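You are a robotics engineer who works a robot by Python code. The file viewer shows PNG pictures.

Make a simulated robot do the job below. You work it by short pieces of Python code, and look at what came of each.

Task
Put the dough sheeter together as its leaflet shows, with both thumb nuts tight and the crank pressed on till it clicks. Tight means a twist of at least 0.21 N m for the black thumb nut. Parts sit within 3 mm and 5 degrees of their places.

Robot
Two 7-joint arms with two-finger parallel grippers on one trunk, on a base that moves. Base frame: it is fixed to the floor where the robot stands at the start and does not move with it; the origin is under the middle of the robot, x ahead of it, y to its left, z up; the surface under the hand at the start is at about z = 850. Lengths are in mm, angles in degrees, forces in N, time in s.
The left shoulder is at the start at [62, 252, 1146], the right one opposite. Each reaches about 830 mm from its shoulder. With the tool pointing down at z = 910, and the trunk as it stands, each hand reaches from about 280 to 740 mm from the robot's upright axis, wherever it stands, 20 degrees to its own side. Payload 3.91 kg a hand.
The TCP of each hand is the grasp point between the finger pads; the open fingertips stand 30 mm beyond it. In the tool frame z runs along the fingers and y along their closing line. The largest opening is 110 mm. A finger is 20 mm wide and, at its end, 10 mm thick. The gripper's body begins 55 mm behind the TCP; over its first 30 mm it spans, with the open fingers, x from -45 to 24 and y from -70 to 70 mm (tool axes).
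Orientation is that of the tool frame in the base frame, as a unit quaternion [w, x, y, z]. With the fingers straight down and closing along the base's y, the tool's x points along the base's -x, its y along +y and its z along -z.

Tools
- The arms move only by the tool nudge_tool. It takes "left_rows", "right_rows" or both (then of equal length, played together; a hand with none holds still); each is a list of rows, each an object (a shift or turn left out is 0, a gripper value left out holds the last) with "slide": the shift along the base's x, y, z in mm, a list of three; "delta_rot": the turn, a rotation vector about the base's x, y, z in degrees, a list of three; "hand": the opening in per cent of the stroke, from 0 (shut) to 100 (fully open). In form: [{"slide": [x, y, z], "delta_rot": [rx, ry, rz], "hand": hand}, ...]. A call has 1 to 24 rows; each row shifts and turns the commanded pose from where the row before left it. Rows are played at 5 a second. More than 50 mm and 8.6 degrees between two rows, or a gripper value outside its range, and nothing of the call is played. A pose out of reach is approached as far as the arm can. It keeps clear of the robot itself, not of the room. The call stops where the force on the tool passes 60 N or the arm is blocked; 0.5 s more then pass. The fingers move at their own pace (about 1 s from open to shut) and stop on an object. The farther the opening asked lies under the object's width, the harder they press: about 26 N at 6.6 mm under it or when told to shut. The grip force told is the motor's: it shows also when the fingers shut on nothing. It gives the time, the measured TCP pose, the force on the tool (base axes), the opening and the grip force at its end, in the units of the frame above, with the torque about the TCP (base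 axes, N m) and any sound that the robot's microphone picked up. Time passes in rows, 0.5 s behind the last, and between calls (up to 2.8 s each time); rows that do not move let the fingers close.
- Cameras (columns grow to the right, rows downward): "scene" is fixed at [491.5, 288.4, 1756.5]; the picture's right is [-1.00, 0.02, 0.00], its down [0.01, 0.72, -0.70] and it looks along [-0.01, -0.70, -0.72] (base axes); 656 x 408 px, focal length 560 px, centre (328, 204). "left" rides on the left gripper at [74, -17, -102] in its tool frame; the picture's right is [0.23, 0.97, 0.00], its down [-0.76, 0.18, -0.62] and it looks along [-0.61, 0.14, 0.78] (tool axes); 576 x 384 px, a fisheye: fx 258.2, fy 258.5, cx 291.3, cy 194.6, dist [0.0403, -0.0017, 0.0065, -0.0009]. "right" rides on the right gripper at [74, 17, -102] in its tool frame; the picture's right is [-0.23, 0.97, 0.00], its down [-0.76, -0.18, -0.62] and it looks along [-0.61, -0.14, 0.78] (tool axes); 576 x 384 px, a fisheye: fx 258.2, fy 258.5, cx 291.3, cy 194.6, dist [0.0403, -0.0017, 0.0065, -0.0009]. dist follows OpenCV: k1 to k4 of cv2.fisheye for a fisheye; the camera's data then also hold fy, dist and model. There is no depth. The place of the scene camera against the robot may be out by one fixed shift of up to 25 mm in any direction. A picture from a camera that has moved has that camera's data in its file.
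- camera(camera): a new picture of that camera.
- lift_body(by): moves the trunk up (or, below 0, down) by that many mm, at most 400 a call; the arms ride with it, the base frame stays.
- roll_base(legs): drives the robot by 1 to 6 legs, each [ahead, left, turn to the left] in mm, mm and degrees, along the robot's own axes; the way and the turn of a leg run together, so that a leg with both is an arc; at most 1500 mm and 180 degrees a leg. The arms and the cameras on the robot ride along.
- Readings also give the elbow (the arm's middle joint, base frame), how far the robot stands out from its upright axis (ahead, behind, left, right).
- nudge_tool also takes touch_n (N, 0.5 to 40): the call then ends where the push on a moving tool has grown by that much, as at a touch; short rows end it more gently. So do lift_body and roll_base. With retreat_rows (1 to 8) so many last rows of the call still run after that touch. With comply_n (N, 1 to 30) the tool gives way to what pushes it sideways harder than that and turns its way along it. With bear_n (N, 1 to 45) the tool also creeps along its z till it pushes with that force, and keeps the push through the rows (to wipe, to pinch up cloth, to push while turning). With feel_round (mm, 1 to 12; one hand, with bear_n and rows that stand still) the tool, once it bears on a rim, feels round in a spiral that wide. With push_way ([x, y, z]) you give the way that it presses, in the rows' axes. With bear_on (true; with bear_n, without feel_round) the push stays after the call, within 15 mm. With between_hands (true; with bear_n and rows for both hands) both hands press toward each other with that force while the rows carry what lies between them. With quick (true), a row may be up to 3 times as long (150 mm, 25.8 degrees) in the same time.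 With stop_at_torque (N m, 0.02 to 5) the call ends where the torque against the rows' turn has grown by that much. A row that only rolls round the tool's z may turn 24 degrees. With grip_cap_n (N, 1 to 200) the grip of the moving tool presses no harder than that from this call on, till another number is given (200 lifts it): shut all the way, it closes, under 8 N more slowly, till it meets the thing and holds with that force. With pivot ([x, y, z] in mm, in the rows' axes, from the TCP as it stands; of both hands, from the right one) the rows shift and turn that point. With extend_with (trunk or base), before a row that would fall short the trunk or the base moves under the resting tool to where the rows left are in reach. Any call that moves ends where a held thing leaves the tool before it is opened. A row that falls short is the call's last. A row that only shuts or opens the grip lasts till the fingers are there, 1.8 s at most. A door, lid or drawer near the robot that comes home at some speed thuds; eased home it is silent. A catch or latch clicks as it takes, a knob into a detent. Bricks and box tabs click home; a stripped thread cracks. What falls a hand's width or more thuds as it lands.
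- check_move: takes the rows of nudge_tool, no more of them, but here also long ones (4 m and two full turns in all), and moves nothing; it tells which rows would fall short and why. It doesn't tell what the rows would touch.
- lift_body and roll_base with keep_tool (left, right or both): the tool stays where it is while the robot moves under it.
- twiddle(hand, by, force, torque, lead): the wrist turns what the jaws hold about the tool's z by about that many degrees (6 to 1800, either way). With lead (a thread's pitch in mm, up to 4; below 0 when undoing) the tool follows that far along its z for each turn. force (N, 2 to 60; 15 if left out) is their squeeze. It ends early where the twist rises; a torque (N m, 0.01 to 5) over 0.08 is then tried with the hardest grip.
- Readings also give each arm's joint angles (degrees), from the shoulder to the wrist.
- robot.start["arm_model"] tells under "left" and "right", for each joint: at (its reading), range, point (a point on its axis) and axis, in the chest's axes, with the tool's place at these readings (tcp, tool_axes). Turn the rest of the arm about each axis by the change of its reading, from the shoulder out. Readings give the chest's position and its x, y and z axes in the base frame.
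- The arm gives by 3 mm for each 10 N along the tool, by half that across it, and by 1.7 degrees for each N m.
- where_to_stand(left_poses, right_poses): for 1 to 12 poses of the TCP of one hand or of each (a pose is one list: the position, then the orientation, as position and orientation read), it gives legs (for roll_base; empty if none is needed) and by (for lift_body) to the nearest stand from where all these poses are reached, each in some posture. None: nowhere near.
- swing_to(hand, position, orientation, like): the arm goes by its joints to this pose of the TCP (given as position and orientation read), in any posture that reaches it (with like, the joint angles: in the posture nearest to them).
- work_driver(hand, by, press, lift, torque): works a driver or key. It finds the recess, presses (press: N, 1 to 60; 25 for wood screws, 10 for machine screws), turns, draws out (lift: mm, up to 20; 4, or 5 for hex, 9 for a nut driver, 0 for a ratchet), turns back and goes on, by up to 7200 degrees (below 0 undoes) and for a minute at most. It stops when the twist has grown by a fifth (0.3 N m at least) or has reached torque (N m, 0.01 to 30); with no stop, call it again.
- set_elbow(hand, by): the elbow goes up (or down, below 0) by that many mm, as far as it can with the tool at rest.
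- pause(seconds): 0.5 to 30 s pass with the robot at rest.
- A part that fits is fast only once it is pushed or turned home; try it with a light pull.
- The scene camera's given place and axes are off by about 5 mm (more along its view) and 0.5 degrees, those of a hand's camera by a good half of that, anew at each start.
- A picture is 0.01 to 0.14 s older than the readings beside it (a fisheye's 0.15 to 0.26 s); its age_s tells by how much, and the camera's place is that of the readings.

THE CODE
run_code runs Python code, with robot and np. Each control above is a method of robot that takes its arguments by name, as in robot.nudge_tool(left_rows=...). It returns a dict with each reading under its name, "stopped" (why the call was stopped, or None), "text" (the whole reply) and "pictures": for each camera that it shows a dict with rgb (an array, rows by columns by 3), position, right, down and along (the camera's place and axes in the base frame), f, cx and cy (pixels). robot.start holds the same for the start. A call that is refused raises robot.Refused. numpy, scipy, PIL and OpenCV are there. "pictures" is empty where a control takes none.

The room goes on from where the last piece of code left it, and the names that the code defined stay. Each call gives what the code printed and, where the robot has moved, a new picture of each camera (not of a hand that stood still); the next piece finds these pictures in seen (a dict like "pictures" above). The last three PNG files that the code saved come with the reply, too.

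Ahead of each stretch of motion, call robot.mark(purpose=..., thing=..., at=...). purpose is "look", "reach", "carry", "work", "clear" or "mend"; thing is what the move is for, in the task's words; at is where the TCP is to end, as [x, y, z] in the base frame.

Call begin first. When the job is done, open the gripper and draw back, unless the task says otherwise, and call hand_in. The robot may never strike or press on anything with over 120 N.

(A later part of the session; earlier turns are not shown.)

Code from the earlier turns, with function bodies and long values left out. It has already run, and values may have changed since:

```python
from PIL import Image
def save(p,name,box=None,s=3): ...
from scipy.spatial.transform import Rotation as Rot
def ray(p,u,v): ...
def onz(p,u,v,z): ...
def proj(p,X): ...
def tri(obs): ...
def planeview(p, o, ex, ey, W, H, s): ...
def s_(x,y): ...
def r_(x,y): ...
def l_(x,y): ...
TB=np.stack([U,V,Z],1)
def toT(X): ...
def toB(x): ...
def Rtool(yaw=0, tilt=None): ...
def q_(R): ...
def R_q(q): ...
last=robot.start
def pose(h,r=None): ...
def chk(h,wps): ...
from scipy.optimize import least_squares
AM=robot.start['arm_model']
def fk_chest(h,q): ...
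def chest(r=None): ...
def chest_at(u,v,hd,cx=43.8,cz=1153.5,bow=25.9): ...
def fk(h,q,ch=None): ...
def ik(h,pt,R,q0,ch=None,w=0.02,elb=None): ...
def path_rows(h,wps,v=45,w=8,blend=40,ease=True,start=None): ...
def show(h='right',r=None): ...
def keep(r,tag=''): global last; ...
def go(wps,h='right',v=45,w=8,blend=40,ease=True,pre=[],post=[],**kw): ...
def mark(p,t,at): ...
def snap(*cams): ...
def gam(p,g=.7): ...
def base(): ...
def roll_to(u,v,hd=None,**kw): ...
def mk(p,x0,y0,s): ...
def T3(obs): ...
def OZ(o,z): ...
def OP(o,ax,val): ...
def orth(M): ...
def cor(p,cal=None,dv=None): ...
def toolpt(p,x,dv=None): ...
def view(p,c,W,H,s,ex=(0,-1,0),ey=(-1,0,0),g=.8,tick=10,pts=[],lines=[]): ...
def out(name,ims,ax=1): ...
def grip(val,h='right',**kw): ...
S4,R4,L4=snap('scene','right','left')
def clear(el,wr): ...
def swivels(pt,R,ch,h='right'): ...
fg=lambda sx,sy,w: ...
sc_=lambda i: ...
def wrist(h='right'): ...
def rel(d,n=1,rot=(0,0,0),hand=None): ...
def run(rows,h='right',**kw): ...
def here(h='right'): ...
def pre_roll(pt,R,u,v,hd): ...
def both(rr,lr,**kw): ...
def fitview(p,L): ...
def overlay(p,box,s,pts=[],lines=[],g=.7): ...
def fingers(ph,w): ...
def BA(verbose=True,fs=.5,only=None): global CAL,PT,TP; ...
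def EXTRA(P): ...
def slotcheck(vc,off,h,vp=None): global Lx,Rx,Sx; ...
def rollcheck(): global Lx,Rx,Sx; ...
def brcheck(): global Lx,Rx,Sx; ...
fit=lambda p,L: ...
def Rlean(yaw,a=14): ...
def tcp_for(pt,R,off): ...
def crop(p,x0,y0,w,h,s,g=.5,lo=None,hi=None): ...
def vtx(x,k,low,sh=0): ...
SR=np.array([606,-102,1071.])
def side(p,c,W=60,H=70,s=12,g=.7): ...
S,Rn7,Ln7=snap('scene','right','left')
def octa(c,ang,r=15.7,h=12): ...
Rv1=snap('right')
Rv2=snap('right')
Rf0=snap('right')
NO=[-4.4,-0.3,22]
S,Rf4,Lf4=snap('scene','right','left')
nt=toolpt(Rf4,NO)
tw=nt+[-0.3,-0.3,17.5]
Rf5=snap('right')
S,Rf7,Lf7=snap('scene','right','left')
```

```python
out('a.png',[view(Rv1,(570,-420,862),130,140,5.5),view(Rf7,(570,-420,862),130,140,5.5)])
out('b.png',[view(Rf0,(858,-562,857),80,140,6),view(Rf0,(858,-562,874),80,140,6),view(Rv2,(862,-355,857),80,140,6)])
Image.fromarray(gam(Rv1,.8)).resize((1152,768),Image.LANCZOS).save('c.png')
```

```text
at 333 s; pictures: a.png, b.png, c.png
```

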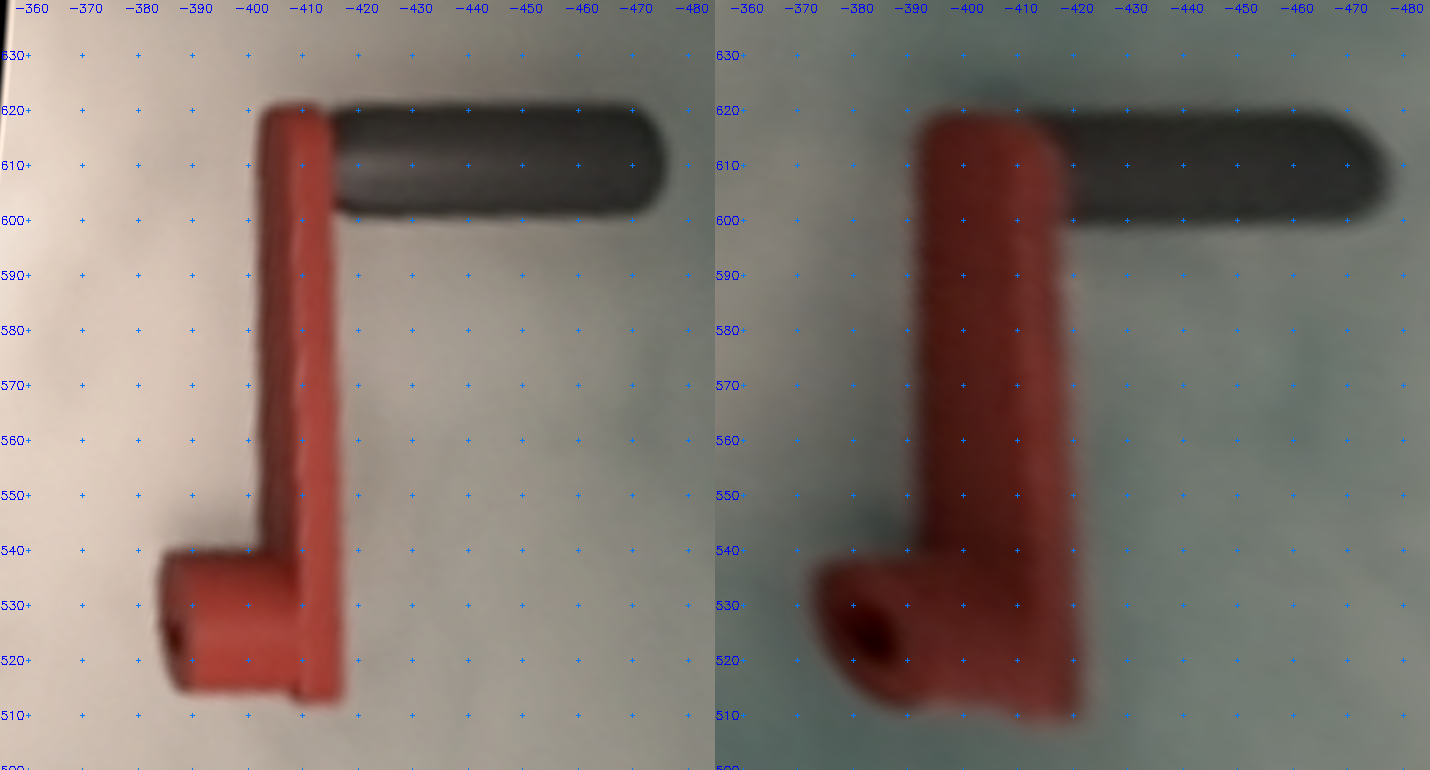

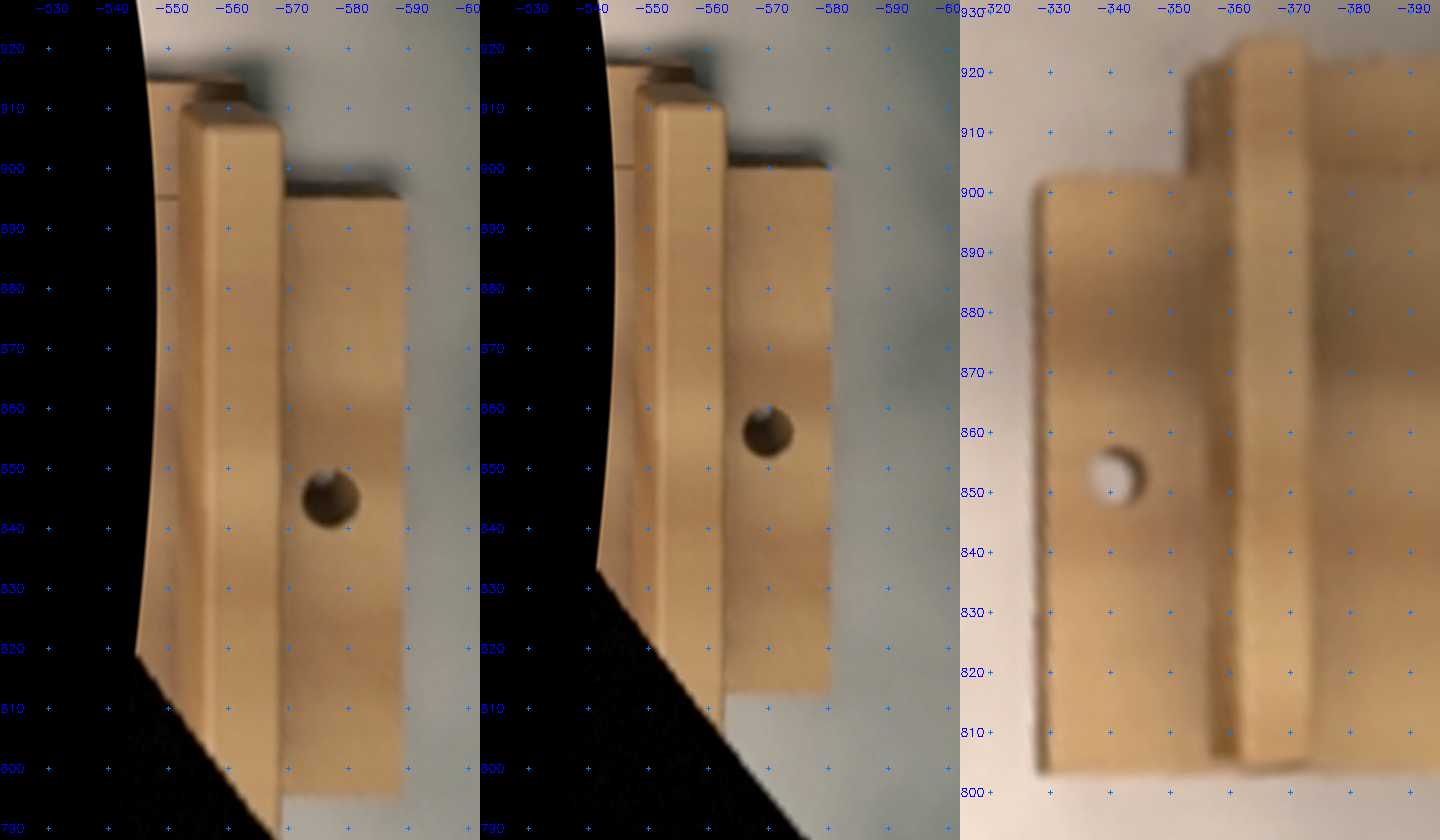

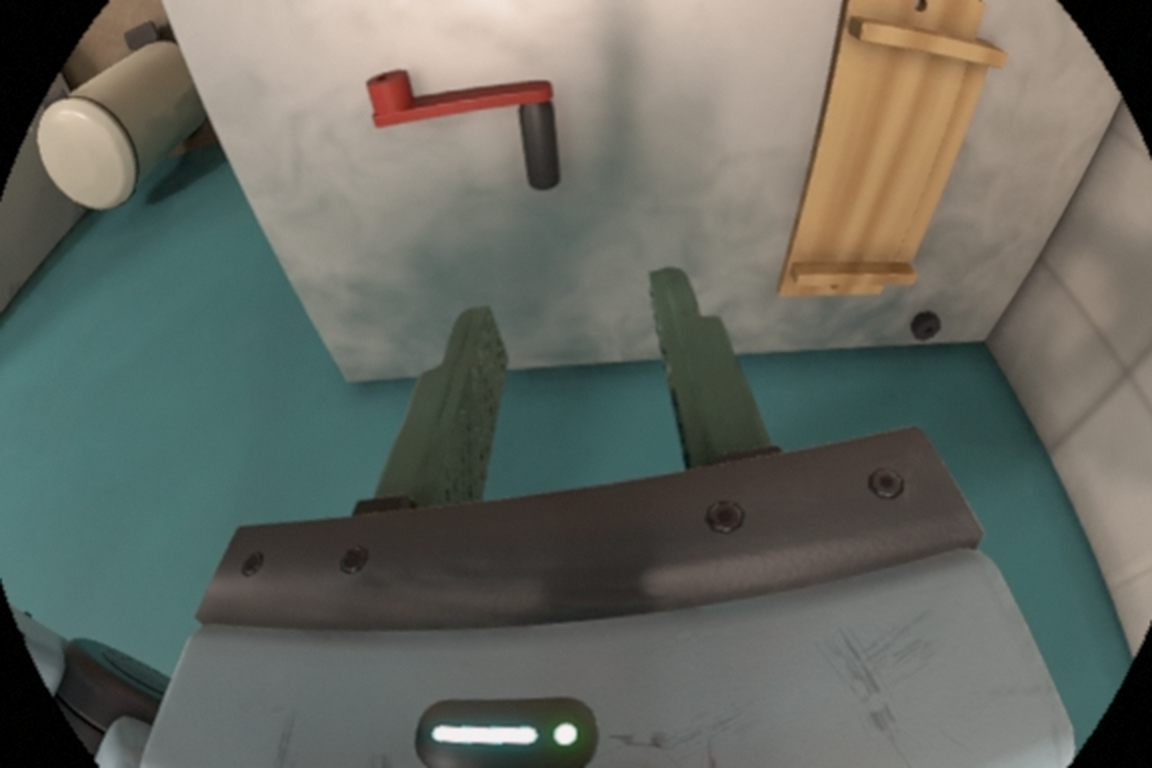

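```python
rgj=np.array(AM['right']['range'])
def Rv(th,yaw,b=0):return Rot.from_rotvec(toB([0,th,0]),degrees=True)*Rot.from_rotvec(toB([b,0,0]),degrees=True)*Rtool(yaw)
HUB=np.array([526.5,-394.5,863.]);END=np.array([580.5,-126.5,963.5])
def ikm(pt,R,q,ch):
    # keep away from the limits
    p=toB(pt)
    def f(x):
        P,t,Rm=fk('right',x,ch);m=np.minimum(x-rgj[:,0],rgj[:,1]-x)
        return np.concatenate([t-p,(Rot.from_matrix(Rm)*R.inv()).as_rotvec(degrees=True)*3,.01*(x-q),.05*np.maximum(0,12-m)])
    s=least_squares(f,np.clip(q,rgj[:,0]+3,rgj[:,1]-3),bounds=(rgj[:,0]+2,rgj[:,1]-2));P,t,Rm=fk('right',s.x,ch)
    return s.x,np.linalg.norm(s.fun[:6]),toT(P[3]),toT(P[5])
for st in [(136,6,5),(170,-20,10),(200,-20,15),(200,20,20)]:
    ch=chest_at(*st);print(st)
    q,e,el,wr=ikm((504,-81,1008),Rtool(180),np.array([120,36,-70,125,-70,100,100.]),ch);print(' board',q.round(),round(e,1),el.round())
    for yaw in (-90,90):
        q,e,el,wr=ikm(tcp_for(HUB,Rv(-15,yaw,8),[0,0,25]),Rv(-15,yaw,8),np.array([120,70,-90,110,-100,90,-40 if yaw<0 else 140.]),ch);print(' ',yaw,'pick',q.round(),round(e,1),el.round())
        for s in (.33,.66,1):
            R=Rv(-15+90*s,yaw,8);q,e,el,wr=ikm(tcp_for(HUB+(END-HUB)*s,R,[0,0,25]),R,q,ch)
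        print(' ',yaw,'end ',q.round(),round(e,1),el.round(),wr.round())
```

```text
(136, 6, 5)
 board [115.  36. -78. 129. -84.  99.  99.] 0.0 [ 520. -385. 1146.]
  -90 pick [ 113.  101. -103.  131. -102.   61.  -55.] 0.0 [ 211. -574. 1140.]
  -90 end  [ 128.   15. -145.   63.   -4.  113.  -56.] 10.0 [ 548. -282. 1191.] [ 778. -161. 1025.]
  90 pick [ 113.  101. -103.  131. -102.   61.  125.] 0.0 [ 211. -574. 1140.]
  90 end  [ 128.   15. -145.   63.   -4.  113.  124.] 10.0 [ 548. -282. 1191.] [ 778. -161. 1025.]
(170, -20, 10)
 board [115.  35. -78. 136. -82.  98. 112.] 0.0 [ 588. -374. 1149.]
  -90 pick [ 113.  114. -106.  141. -107.   61.  -52.] 0.0 [ 219. -587. 1141.]
  -90 end  [ 116.   34. -113.   78.  -21.  109.  -33.] 0.0 [ 591. -365. 1134.] [ 786. -156. 1019.]
  90 pick [ 113.  114. -106.  141. -107.   61.  128.] 0.0 [ 219. -587. 1141.]
  90 end  [ 116.   34. -113.   78.  -21.  109.  147.] 0.0 [ 591. -365. 1134.] [ 786. -156. 1019.]
(200, -20, 15)
 board [119.  38. -80. 142. -76.  96. 120.] 10.9 [ 642. -350. 1167.]
  -90 pick [ 121.  132. -112.  142. -101.   66.  -66.] 16.8 [ 203. -557. 1115.]
  -90 end  [ 112.   47. -106.   92.  -25.  103.  -26.] 0.0 [ 622. -398. 1118.] [ 786. -156. 1019.]
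  90 pick [ 121.  132. -112.  142. -101.   66.  114.] 16.7 [ 203. -557. 1115.]
  90 end  [ 112.   47. -106.   92.  -25.  103.  154.] 0.0 [ 622. -398. 1118.] [ 786. -156. 1019.]
(200, 20, 20)
 board [ 161.   44. -124.  142.  -60.   71.  101.] 43.2 [ 600. -328. 1314.]
  -90 pick [ 100.  141. -104.  141.  -98.   48.  -73.] 0.0 [ 202. -492. 1204.]
  -90 end  [105.  61. -98.  99. -29. 106. -24.] 0.0 [ 610. -394. 1107.] [ 786. -156. 1019.]
  90 pick [ 100.  141. -104.  141.  -98.   48.  107.] 0.0 [ 202. -492. 1204.]
  90 end  [105.  61. -98.  99. -29. 106. 156.] 0.0 [ 610. -394. 1107.] [ 786. -156. 1019.]
at 333 s; pictures: none, as the robot has not moved
```

```python
res=[]
for u in (160,180,200):
  for v in (-30,0,30,60):
    for hd in (0,5,10,15):
        ch=chest_at(u,v,hd);o=[]
        for p,R,q in [((490,-85,1020),Rtool(180),[115,35,-78,134,-82,98,110.]),(tcp_for(HUB,Rv(-15,-90,8),[0,0,45]),Rv(-15,-90,8),[113,114,-106,138,-107,61,-52.]),(tcp_for(END+[0,-25,0],Rv(75,-90,8),[0,0,25]),Rv(75,-90,8),[114,40,-110,85,-22,106,-30.]),(tcp_for(END,Rv(75,-90,8),[0,0,25]),Rv(75,-90,8),[114,40,-110,85,-22,106,-30.])]:
            q,e,el,wr=ikm(p,R,np.array(q),ch);o.append(np.minimum(q-rgj[:,0],rgj[:,1]-q).min()-e)
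        res.append((min(o),u,v,hd,np.round(o,1)))
for r_ in sorted(res,key=lambda a:-a[0])[:8]:print(r_)
```

```text
(np.float64(3.955452220195317), 180, 0, 5, array([5.8, 4.3, 4. , 4.9]))
(np.float64(3.7773912835063426), 160, 0, 10, array([4.7, 5.2, 3.8, 4.7]))
(np.float64(3.75301243713358), 200, 0, 0, array([6.8, 3.8, 3.9, 4.8]))
(np.float64(2.7929390564041285), 200, 30, 0, array([3.5, 7.8, 2.8, 3.8]))
(np.float64(2.6287757088750876), 180, 30, 5, array([2.6, 8.4, 2.8, 3.8]))
(np.float64(1.9848781168956255), 160, -30, 5, array([12.5,  3.8,  2. ,  2.2]))
(np.float64(1.9820448028241269), 180, -30, 0, array([13.5,  3.4,  2. ,  2. ]))
(np.float64(1.919295889075714), 160, 0, 5, array([9. , 7.3, 1.9, 2. ]))
at 333 s; pictures: none, as the robot has not moved
```

```python
mark('clear','thumb nut',(608,-105,1125))
Rb=Rtool(-180.3);gb=np.array([862.5,-557,889.5])
mark('reach','feed board',gb)
go([((606,-101,1130),Rtool(-153),41),((720,-300,1100),Rtool(-165),26),((858,-550,970),Rb),(gb+[0,0,30],Rb)],v=49,w=8.4,blend=30)
Rb0=snap('right')
out('a.png',[view(Rb0,(858,-460,857),300,150,4.6),view(Rb0,(858,-460,877),300,150,4.6,pts=[toolpt(Rb0,[0,0,42])])],0)
```

```text
[right] t=336.1 tcp [ 861.1 -556.3  920.4] yaw 179.7 z [-0.002, -0.002, -1.0] F [0.2 0.8 0.1] T [ 0.02 -0.02 -0.02] w 28.1 g 0.0 
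   elbow [ 556. -591. 1136.] q [102.0, 85.3, -80.5, 77.1, -90.3, 85.3, 12.0] base [242.9 -86. ] 19.8 stopped: None
    ["right joints allow a turn about the tool's z of: [160.0, -180.0]"]
at 336 s; pictures: scene, right, a.png
```

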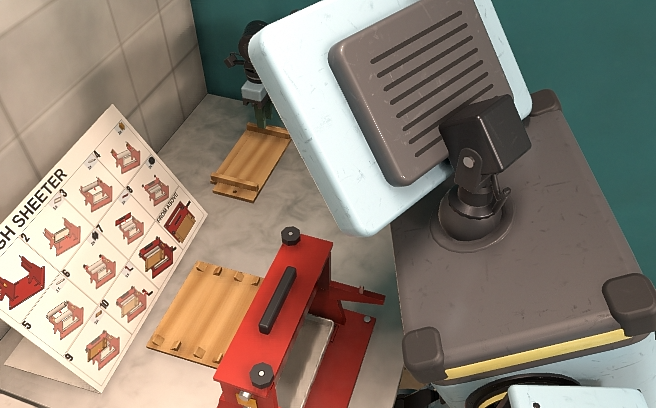

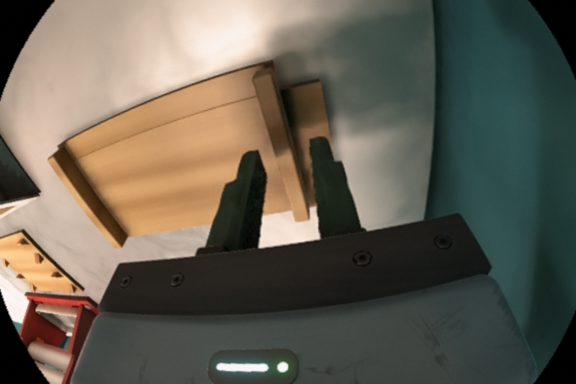

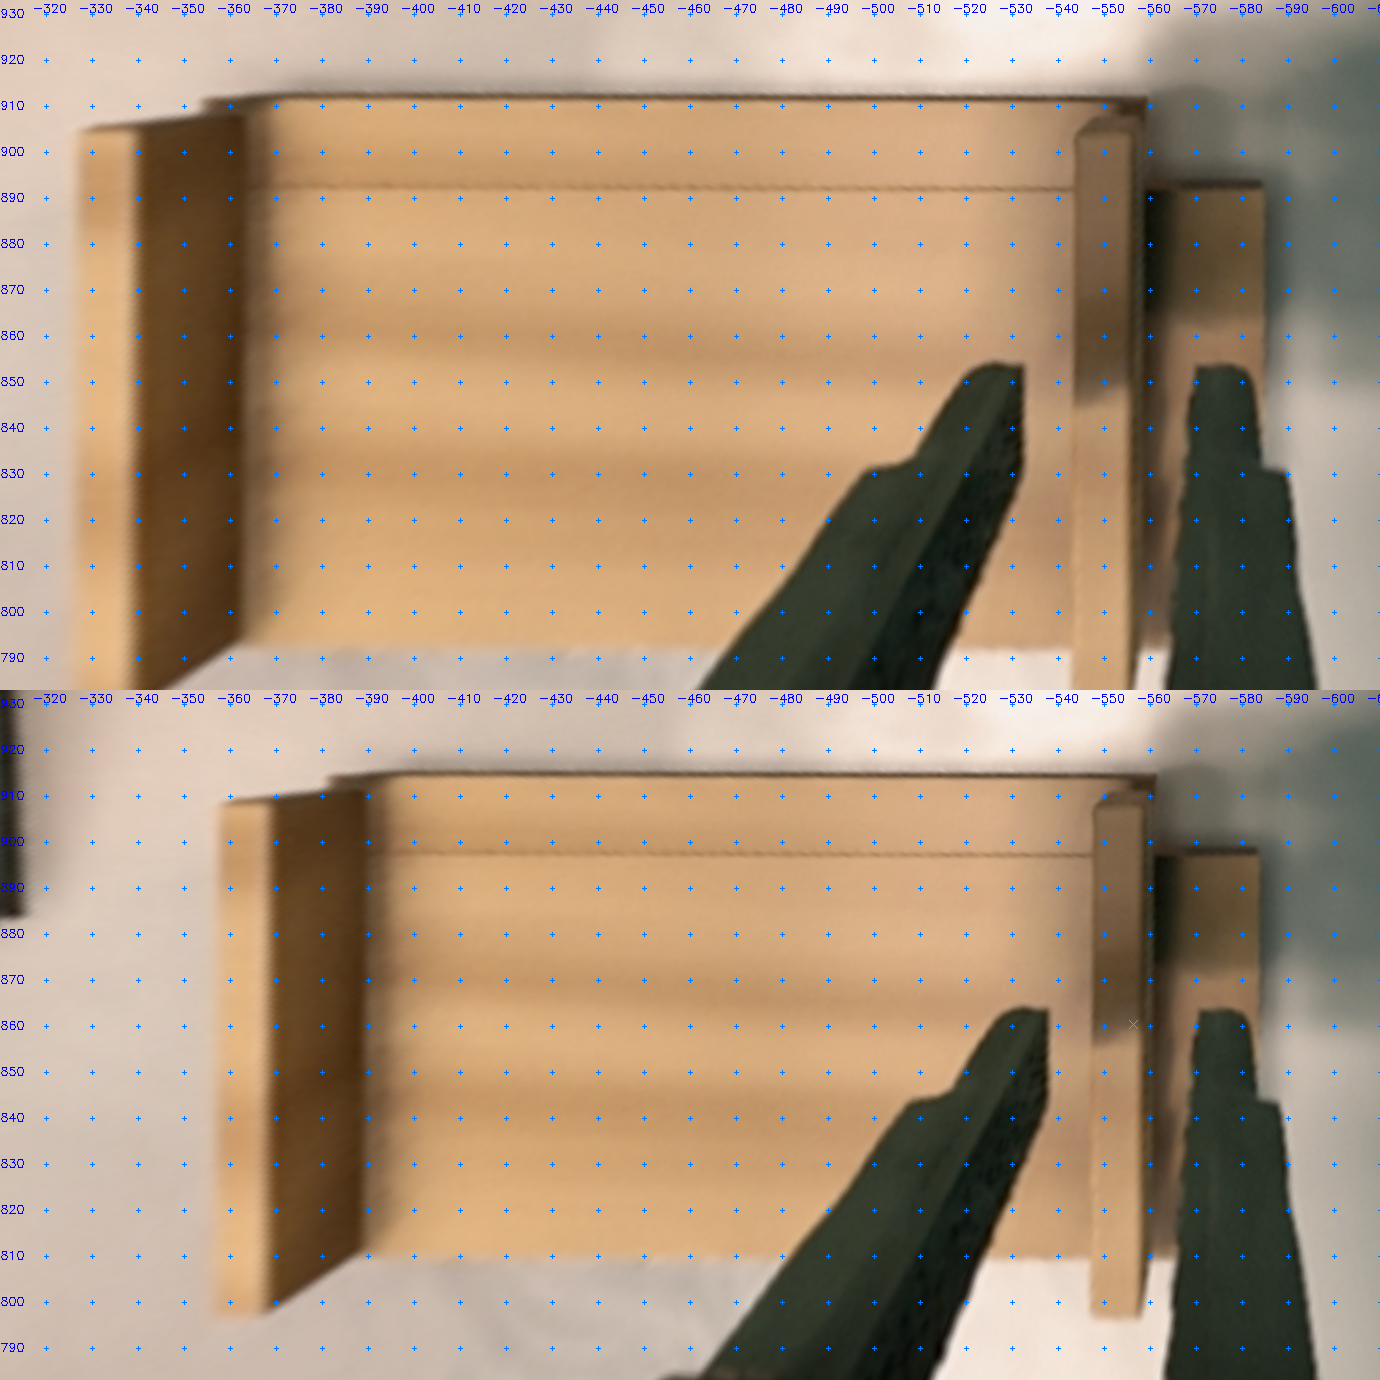

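```python
gb=np.array([859.5,-553,886.5]);mark('reach','feed board',gb)
go([(gb+[0,0,12],Rtool(-180.2)),(gb,None)],v=10,touch_n=3,blend=5)
grip(0)
Rb1=snap('right')
out('a.png',view(Rb1,(858,-460,857),300,150,4.6))
```

```text
[right] t=338.3 tcp [ 860.9 -553.5  890.4] yaw 179.7 z [0.0, -0.002, -1.0] F [ 1.1  0.4 -0.1] T [ 0.02 -0.02 -0.02] w 28.2 g 0.0 
   elbow [ 557. -590. 1131.] q [98.5, 84.7, -81.8, 77.3, -89.6, 80.5, 12.7] base [242.9 -86. ] 19.8 stopped: stopped in row 6 (right hand): the force on the tool changed by as much as was asked; the commanded pose now lies on the row's line, as far along as the tool got
    ["right joints allow a turn about the tool's z of: [160.0, -180.0]", "stopped in row 6 (right hand): the force on the tool changed by as much as was asked; the commanded pose now lies on the row's line, as far along as the tool got"]
[right] t=339.1 tcp [ 860.8 -553.7  890.5] yaw 179.7 z [0.0, -0.002, -1.0] F [-0.2 -0.9  0.6] T [ 0.03  0.04 -0.03] w 11.5 g 25.1 
   elbow [ 557. -590. 1131.] q [98.5, 84.8, -81.8, 77.3, -89.6, 80.5, 12.7] base [242.9 -86. ] 19.8 stopped: None
    ['left_mean force: [-0.29, -0.22, -0.24]', 'right_mean force: [0.05, 0.01, 0.36]', "right joints allow a turn about the tool's z of: [160.0, -180.0]"]
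at 339 s; pictures: scene, right, a.png
```

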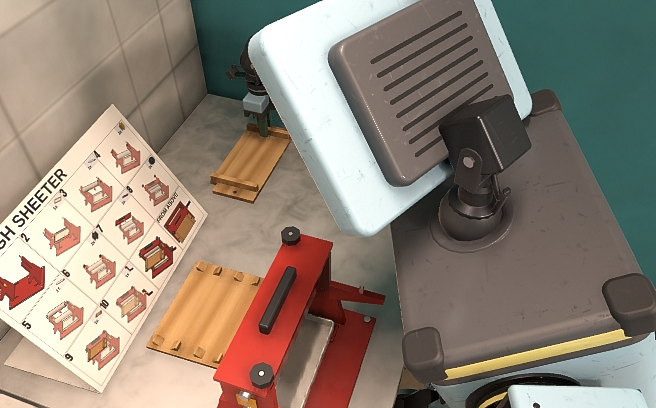

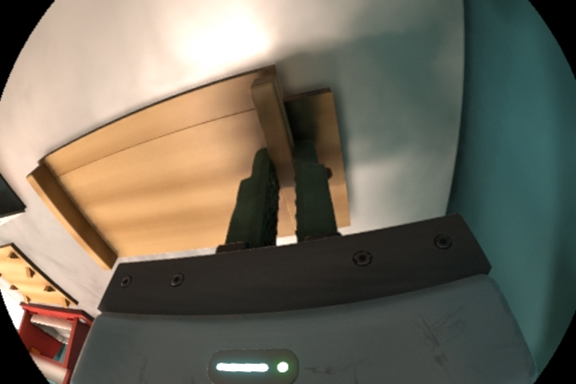

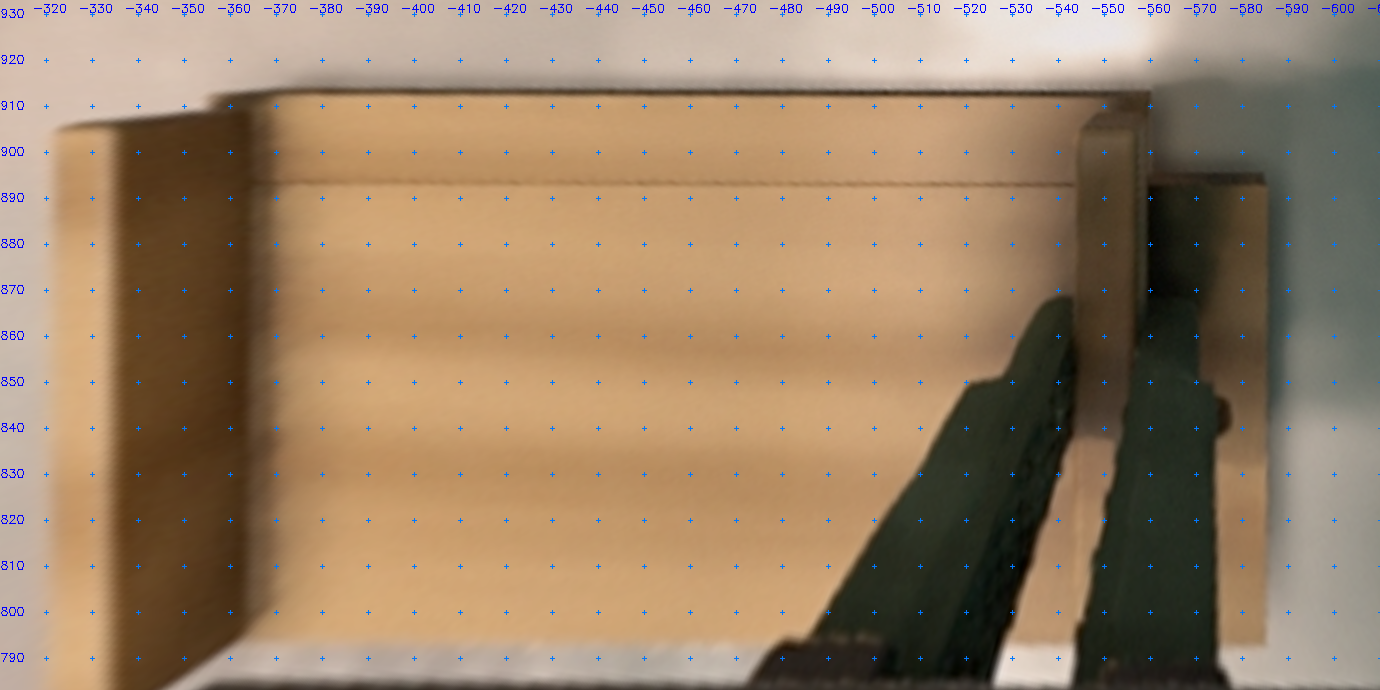

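```python
mark('carry','feed board',(504,-82,1008))
run(rel([0,0,2],1)+rel([0,0,15],3)+rel([0,0,3],1)+[{}]*2)
Rb2,S=snap('right','scene')
dz=toT(Rb2['tcp']-Rb1['tcp'])
out('a.png',[view(Rb1,(858,-460,858),300,150,4.6),view(Rb2,np.array([858,-460,858])+dz,300,150,4.6)],0)
save(gam(S),'b.png',(190,90,320,220),6)
```

```text
[right] t=340.6 tcp [ 862.  -552.5  910.8] yaw 179.7 z [-0.004, -0.003, -1.0] F [-0.2 -0.1 -2.1] T [-0.22  0.    0.  ] w 11.5 g 26.0 
   elbow [ 555. -591. 1131.] q [100.1, 85.0, -80.0, 77.3, -90.0, 84.1, 12.4] base [242.9 -86. ] 19.8 stopped: None
    ['left_mean force: [0.17, 0.18, 0.01]', 'right_mean force: [-0.02, 0.18, -2.86]', "right joints allow a turn about the tool's z of: [160.0, -180.0]"]
at 341 s; pictures: scene, right, a.png, b.png
```

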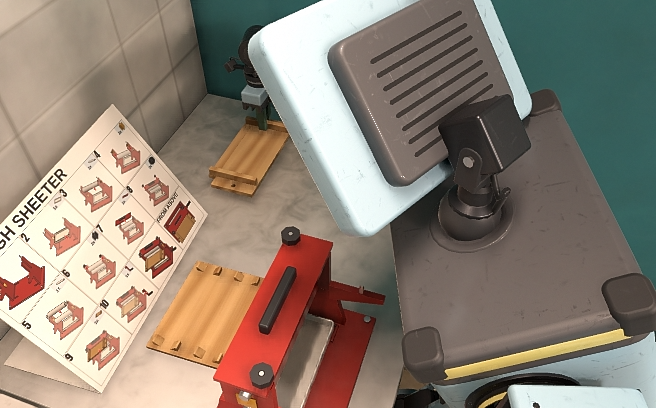

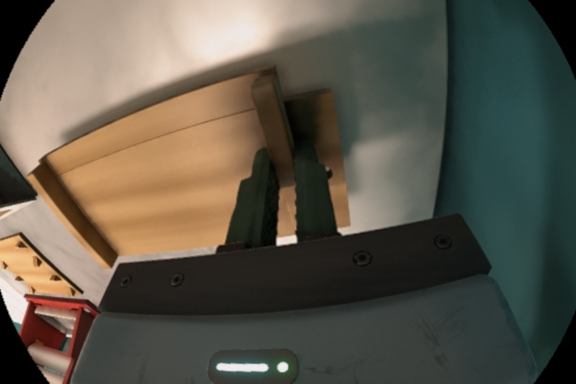

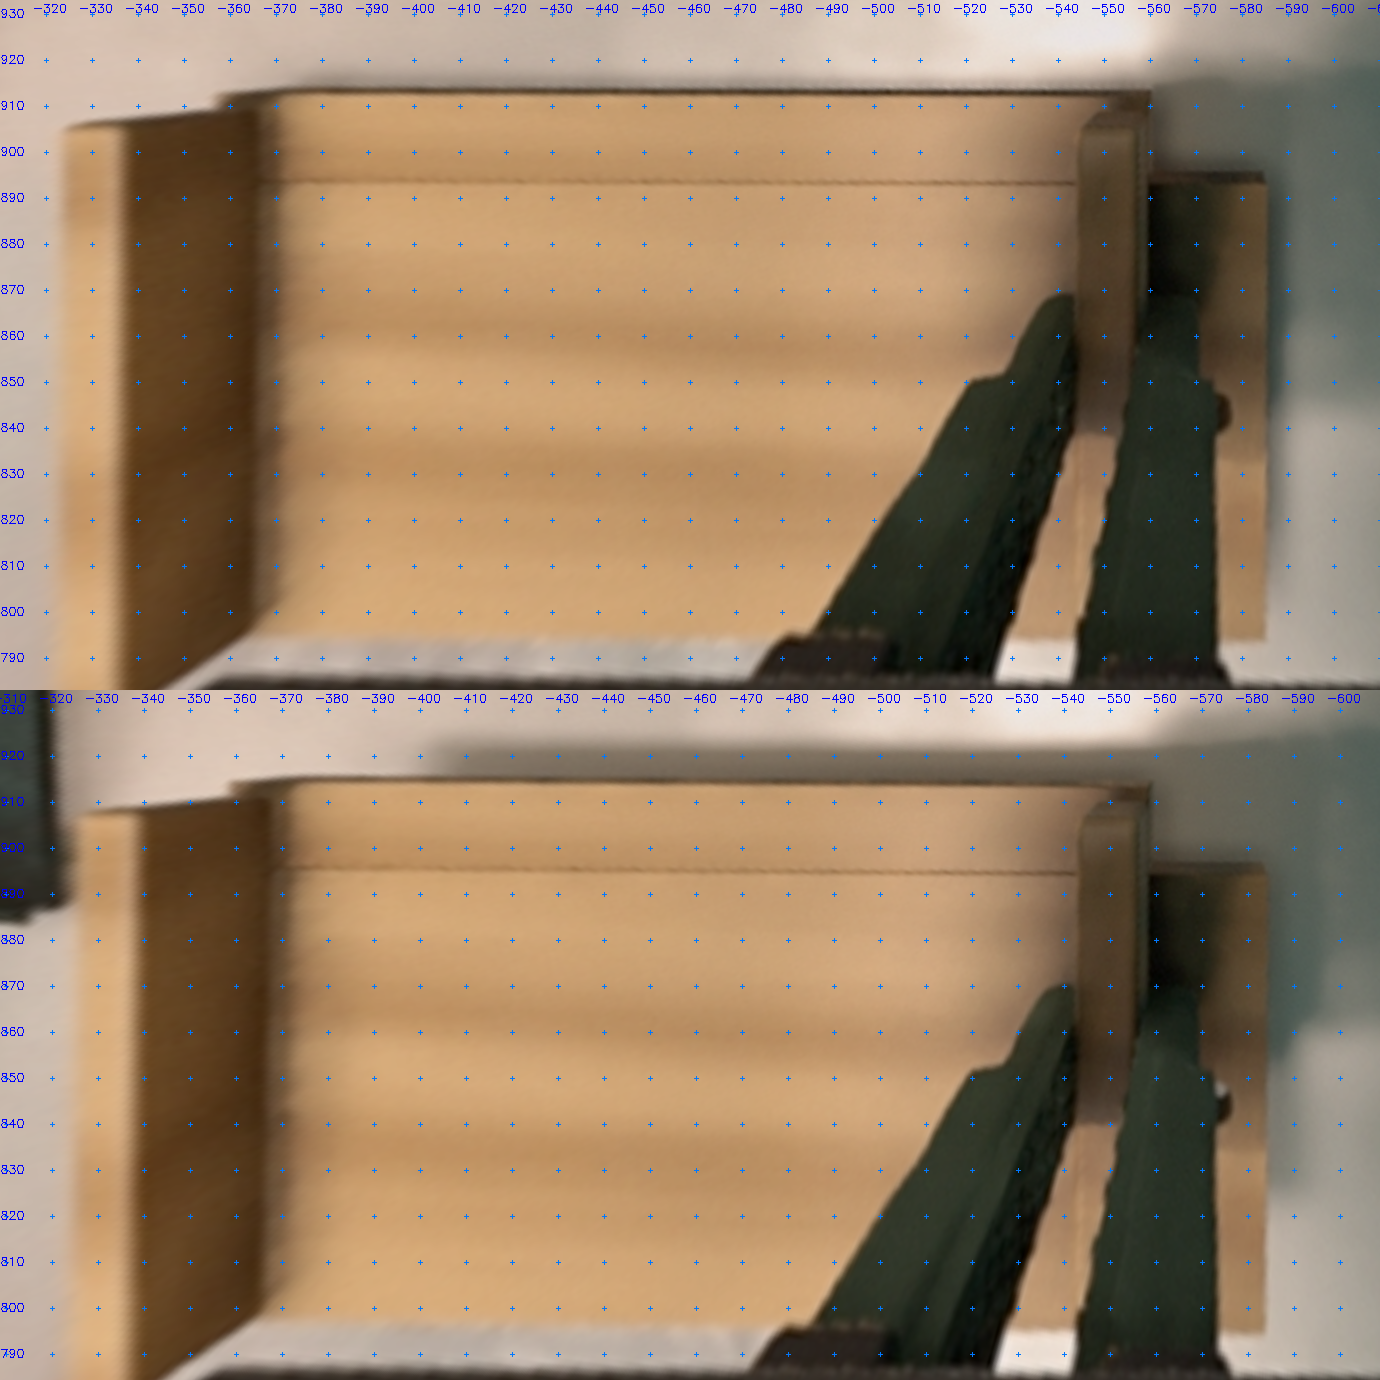

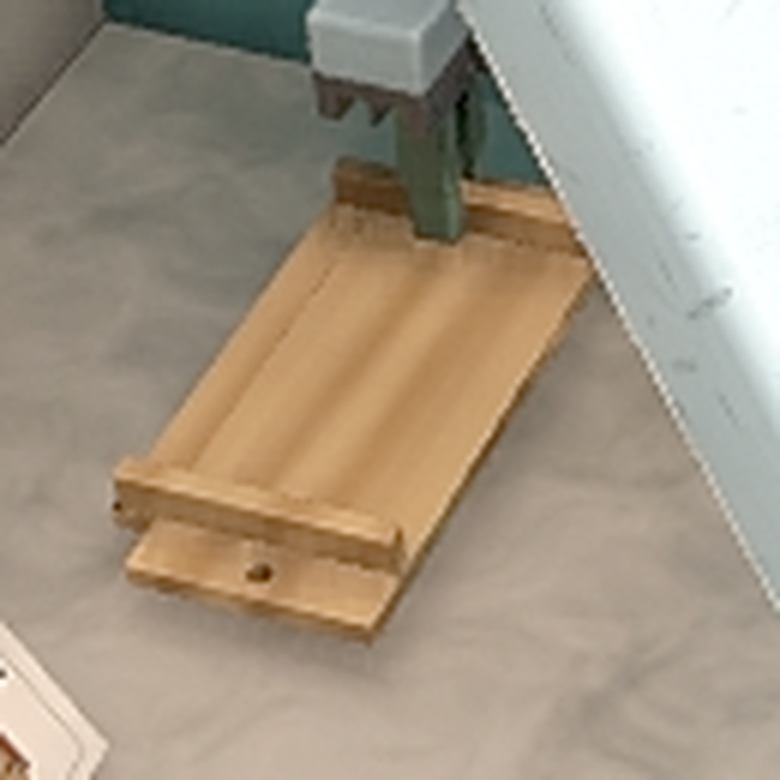

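```python
go([(here()+[0,4,40],None)],v=14)
roll_to(145,2,9.5)
Rb3,S=snap('right','scene')
out('a.png',[crop(Rb2,10,40,360,240,2,.8),crop(Rb3,10,40,360,240,2,.8)])
```

```text
[right] t=342.0 tcp [ 861.3 -549.   950.4] yaw 179.7 z [-0.002, -0.0, -1.0] F [-0.2  0.2 -2.4] T [-0.24 -0.07  0.  ] w 11.5 g 25.8 
   elbow [ 558. -590. 1138.] q [103.1, 85.3, -76.4, 78.4, -91.1, 90.6, 13.3] base [242.9 -86. ] 19.8 stopped: None
    ["right joints allow a turn about the tool's z of: [150.0, -180.0]"]
[right] t=344.0 tcp [ 671.8 -562.6  951. ] yaw 169.7 z [0.002, -0.002, -1.0] F [-0.1  0.6 -3. ] T [-0.26  0.02 -0.01] w 11.5 g 26.3 
   elbow [ 365. -550. 1138.] q [103.1, 85.5, -76.4, 78.9, -91.2, 90.3, 13.5] base [148.3   3.2] 9.8 stopped: None
at 344 s; pictures: scene, right, left, a.png
```

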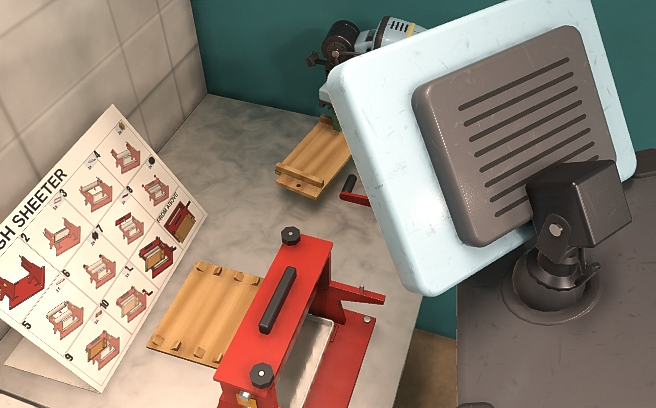

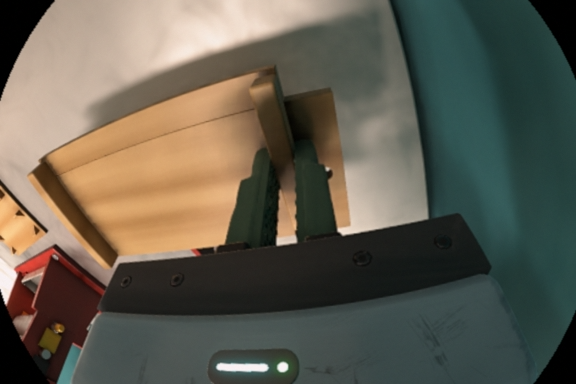

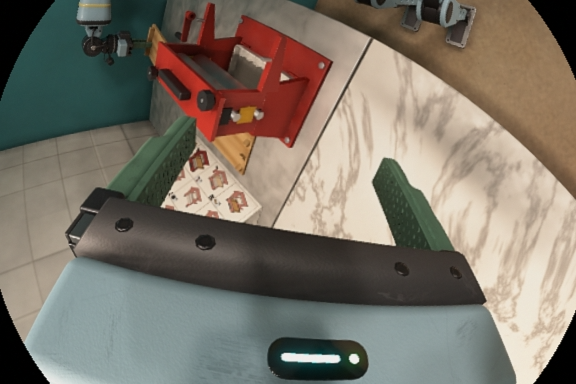

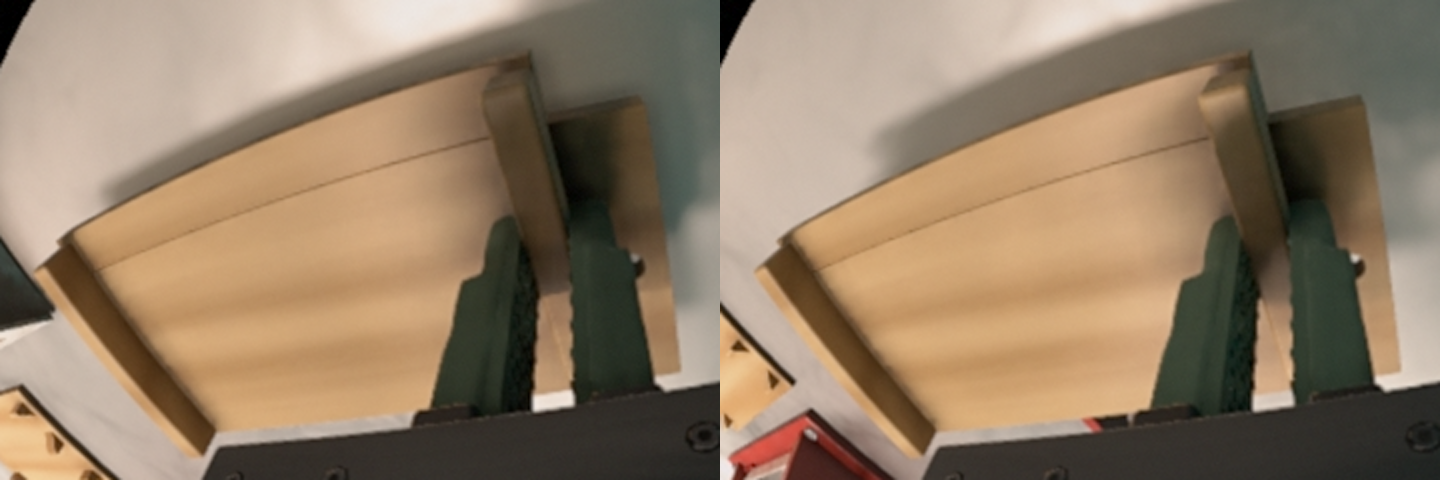

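```python
Rp_=Rtool(-180,[0.4,0,0])
go([((476,-400,1046),Rp_),((474,-82,1046),Rp_),((498,-82,1036),Rp_)],v=36,w=4,blend=60)
Rb4,S4,Lb4=snap('right','scene','left')
PL=np.array([486,130.2,985]);PR=np.array([485.9,-101.4,985])
out('a.png',side(Lb4,PL+[5,0,10],W=140,H=90,s=9))
save(gam(S4),'b.png',(230,220,420,408),5)
out('c.png',view(Rb4,(500,10,1004),320,180,4.3))
```

```text
CHECK right hand would fall short: row 11, 12, 13, 14, 15, 16 (row 11: joint 4 at its end (1 is at the shoulder); short by 13.0 mm and 0.0 degrees; another posture of the arm reaches the last pose; with extend_with the robot looks for a place from which the rows are in reach)
Traceback (most recent call last):
  File "code95", line 2, in <module>
    go([((476,-400,1046),Rp_),((474,-82,1046),Rp_),((498,-82,1036),Rp_)],v=36,w=4,blend=60)
    ~~^^^^^^^^^^^^^^^^^^^^^^^^^^^^^^^^^^^^^^^^^^^^^^^^^^^^^^^^^^^^^^^^^^^^^^^^^^^^^^^^^^^^^
  File "code7", line 59, in go
    print('CHECK',c);raise RuntimeError('short')
                     ^^^^^^^^^^^^^^^^^^^^^^^^^^^
RuntimeError: short
at 344 s; pictures: scene
```

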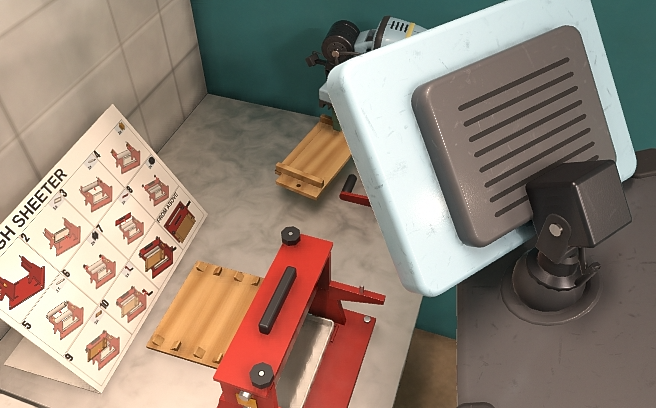

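```python
ch=(np.array(last['chest position']),np.array(last['chest axes']).T)
def board_clear(rows):
    p,R=pose('right');best=(1e9,None);umin=1e9
    B=[np.array([x,y,z]) for x in (-68,52) for y in np.linspace(6,-198,40) for z in (12,42)]+[np.array([x,y,42]) for x in np.linspace(-68,33,15) for y in (32,-225)]+[np.array([x,y,42]) for x in np.linspace(-68,52,25) for y in np.linspace(32,-225,50) if x<33 or -198<y<6]
    boxes=[((541,-108,850),(621,-96,1045)),((540,-114,1045),(621,142,1051)),((541,123.6,850),(621,135.6,1045)),((430,-108,930),(541,-96,969)),((482,-106,969),(490,-97,985)),((482,126,969),(490,134,985)),((572,-136,955),(589,-108,1020))]
    B=np.array(B)
    for i,r in enumerate(rows):
        for k in range(4):
            p=p+np.array(r['slide'])/4;R=Rot.from_rotvec(np.array(r['delta_rot'])/4,degrees=True)*R
            X=(p+R.apply(B))@TB;umin=min(umin,X[:,0].min())
            for j,(lo,hi) in enumerate(boxes):
                d=np.linalg.norm(np.maximum(0,np.maximum(np.array(lo)-X,X-np.array(hi))),axis=1).min()
                if d<best[0] and i<len(rows)-3:best=(round(d,1),i,j)
    return best,umin.round()
for name,wps in [('a',[((560,-420,1040),Rtool(-168,[.4,0,0])),((515,-245,1050),Rtool(-160,[.4,0,0])),((477,-135,1052),Rtool(-172,[.4,0,0])),((477,-82,1048),Rp_),((498,-82,1036),Rp_)]),
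                 ('b',[((560,-420,1040),Rtool(-168,[.4,0,0])),((530,-245,1050),Rtool(-155,[.4,0,0])),((510,-135,1052),Rtool(-172,[.4,0,0])),((503,-82,1008),Rp_)])]:
    rows=path_rows('right',wps,v=40,w=4.5,blend=60);print(name,len(rows),board_clear(rows))
    print(robot.check_move(right_rows=rows[:24])['text'])
    q=np.array(last['right_joint angles'])
    for p,R in wps:q,e,el,wr=ik('right',p,R,q,ch);print(q.round(),round(e,1),el.round())
q,e,el,wr=ik('right',(475,-235,1046),Rp_,q,ch);print(q.round())
```

```text
a 17 ((np.float64(10.5), 12, 1), np.float64(374.0))
every row is in reach
[110.  97. -68. 121. -81. 103.  22.] 0.0 [ 297. -565. 1156.]
[116.  75. -67. 139. -73. 104.  56.] 0.0 [ 416. -526. 1155.]
[122.  52. -72. 142. -70. 100.  95.] 1.8 [ 518. -434. 1177.]
[123.  40. -76. 138. -72.  98. 110.] 0.0 [ 552. -378. 1185.]
[121.  41. -78. 135. -76.  98. 105.] 0.0 [ 550. -383. 1175.]
b 17 ((np.float64(0.0), 11, 0), np.float64(377.0))
every row is in reach
[110.  97. -68. 121. -81. 103.  22.] 0.0 [ 297. -565. 1156.]
[115.  74. -68. 137. -74. 104.  49.] 0.0 [ 422. -522. 1153.]
[120.  52. -73. 137. -73. 102.  89.] 0.0 [ 518. -436. 1169.]
[116.  42. -79. 136. -81.  98. 105.] 0.0 [ 551. -385. 1151.]
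[119.  75. -70. 142. -67. 104.  81.]
at 344 s; pictures: scene
```

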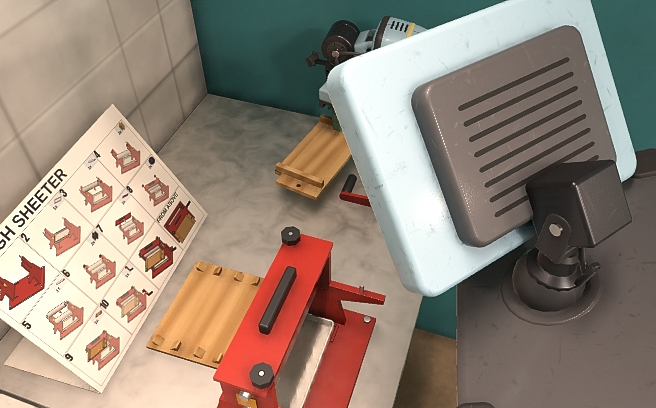

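```python
wps=[((558,-420,1040),Rtool(-168,[.4,0,0])),((512,-245,1048),Rtool(-160,[.4,0,0])),((476,-135,1048),Rtool(-172,[.4,0,0])),((477,-84,1044),Rp_),((490,-82,1038),Rp_)]
print(board_clear(path_rows('right',wps,v=30,w=3.5,blend=60)))
go(wps,v=30,w=3.5,blend=60)
Rb4,S4,Lb4=snap('right','scene','left')
PL=np.array([486,130.2,985]);PR=np.array([485.9,-101.4,985])
out('a.png',side(Lb4,PL+[5,0,10],W=140,H=90,s=9))
save(gam(S4),'b.png',(230,220,420,408),5)
out('c.png',view(Rb4,(500,10,here()[2]-32),320,180,4.3))
```

```text
((np.float64(12.7), 18, 0), np.float64(370.0))
[right] t=348.7 tcp [ 490.6  -83.4 1038.1] yaw -179.9 z [-0.006, 0.009, -1.0] F [ 0.2 -0.5 -2. ] T [-0.22 -0.07  0.  ] w 11.5 g 26.3 
   elbow [ 555. -381. 1159.] q [117.8, 40.6, -73.4, 136.5, -75.9, 100.5, 107.5] base [148.3   3.4] 9.8 stopped: None
    ["right joints allow a turn about the tool's z of: [70.0, -280.0]"]
left ex [-0.94 -0.33  0.  ]
at 349 s; pictures: scene, right, a.png, b.png, c.png
```

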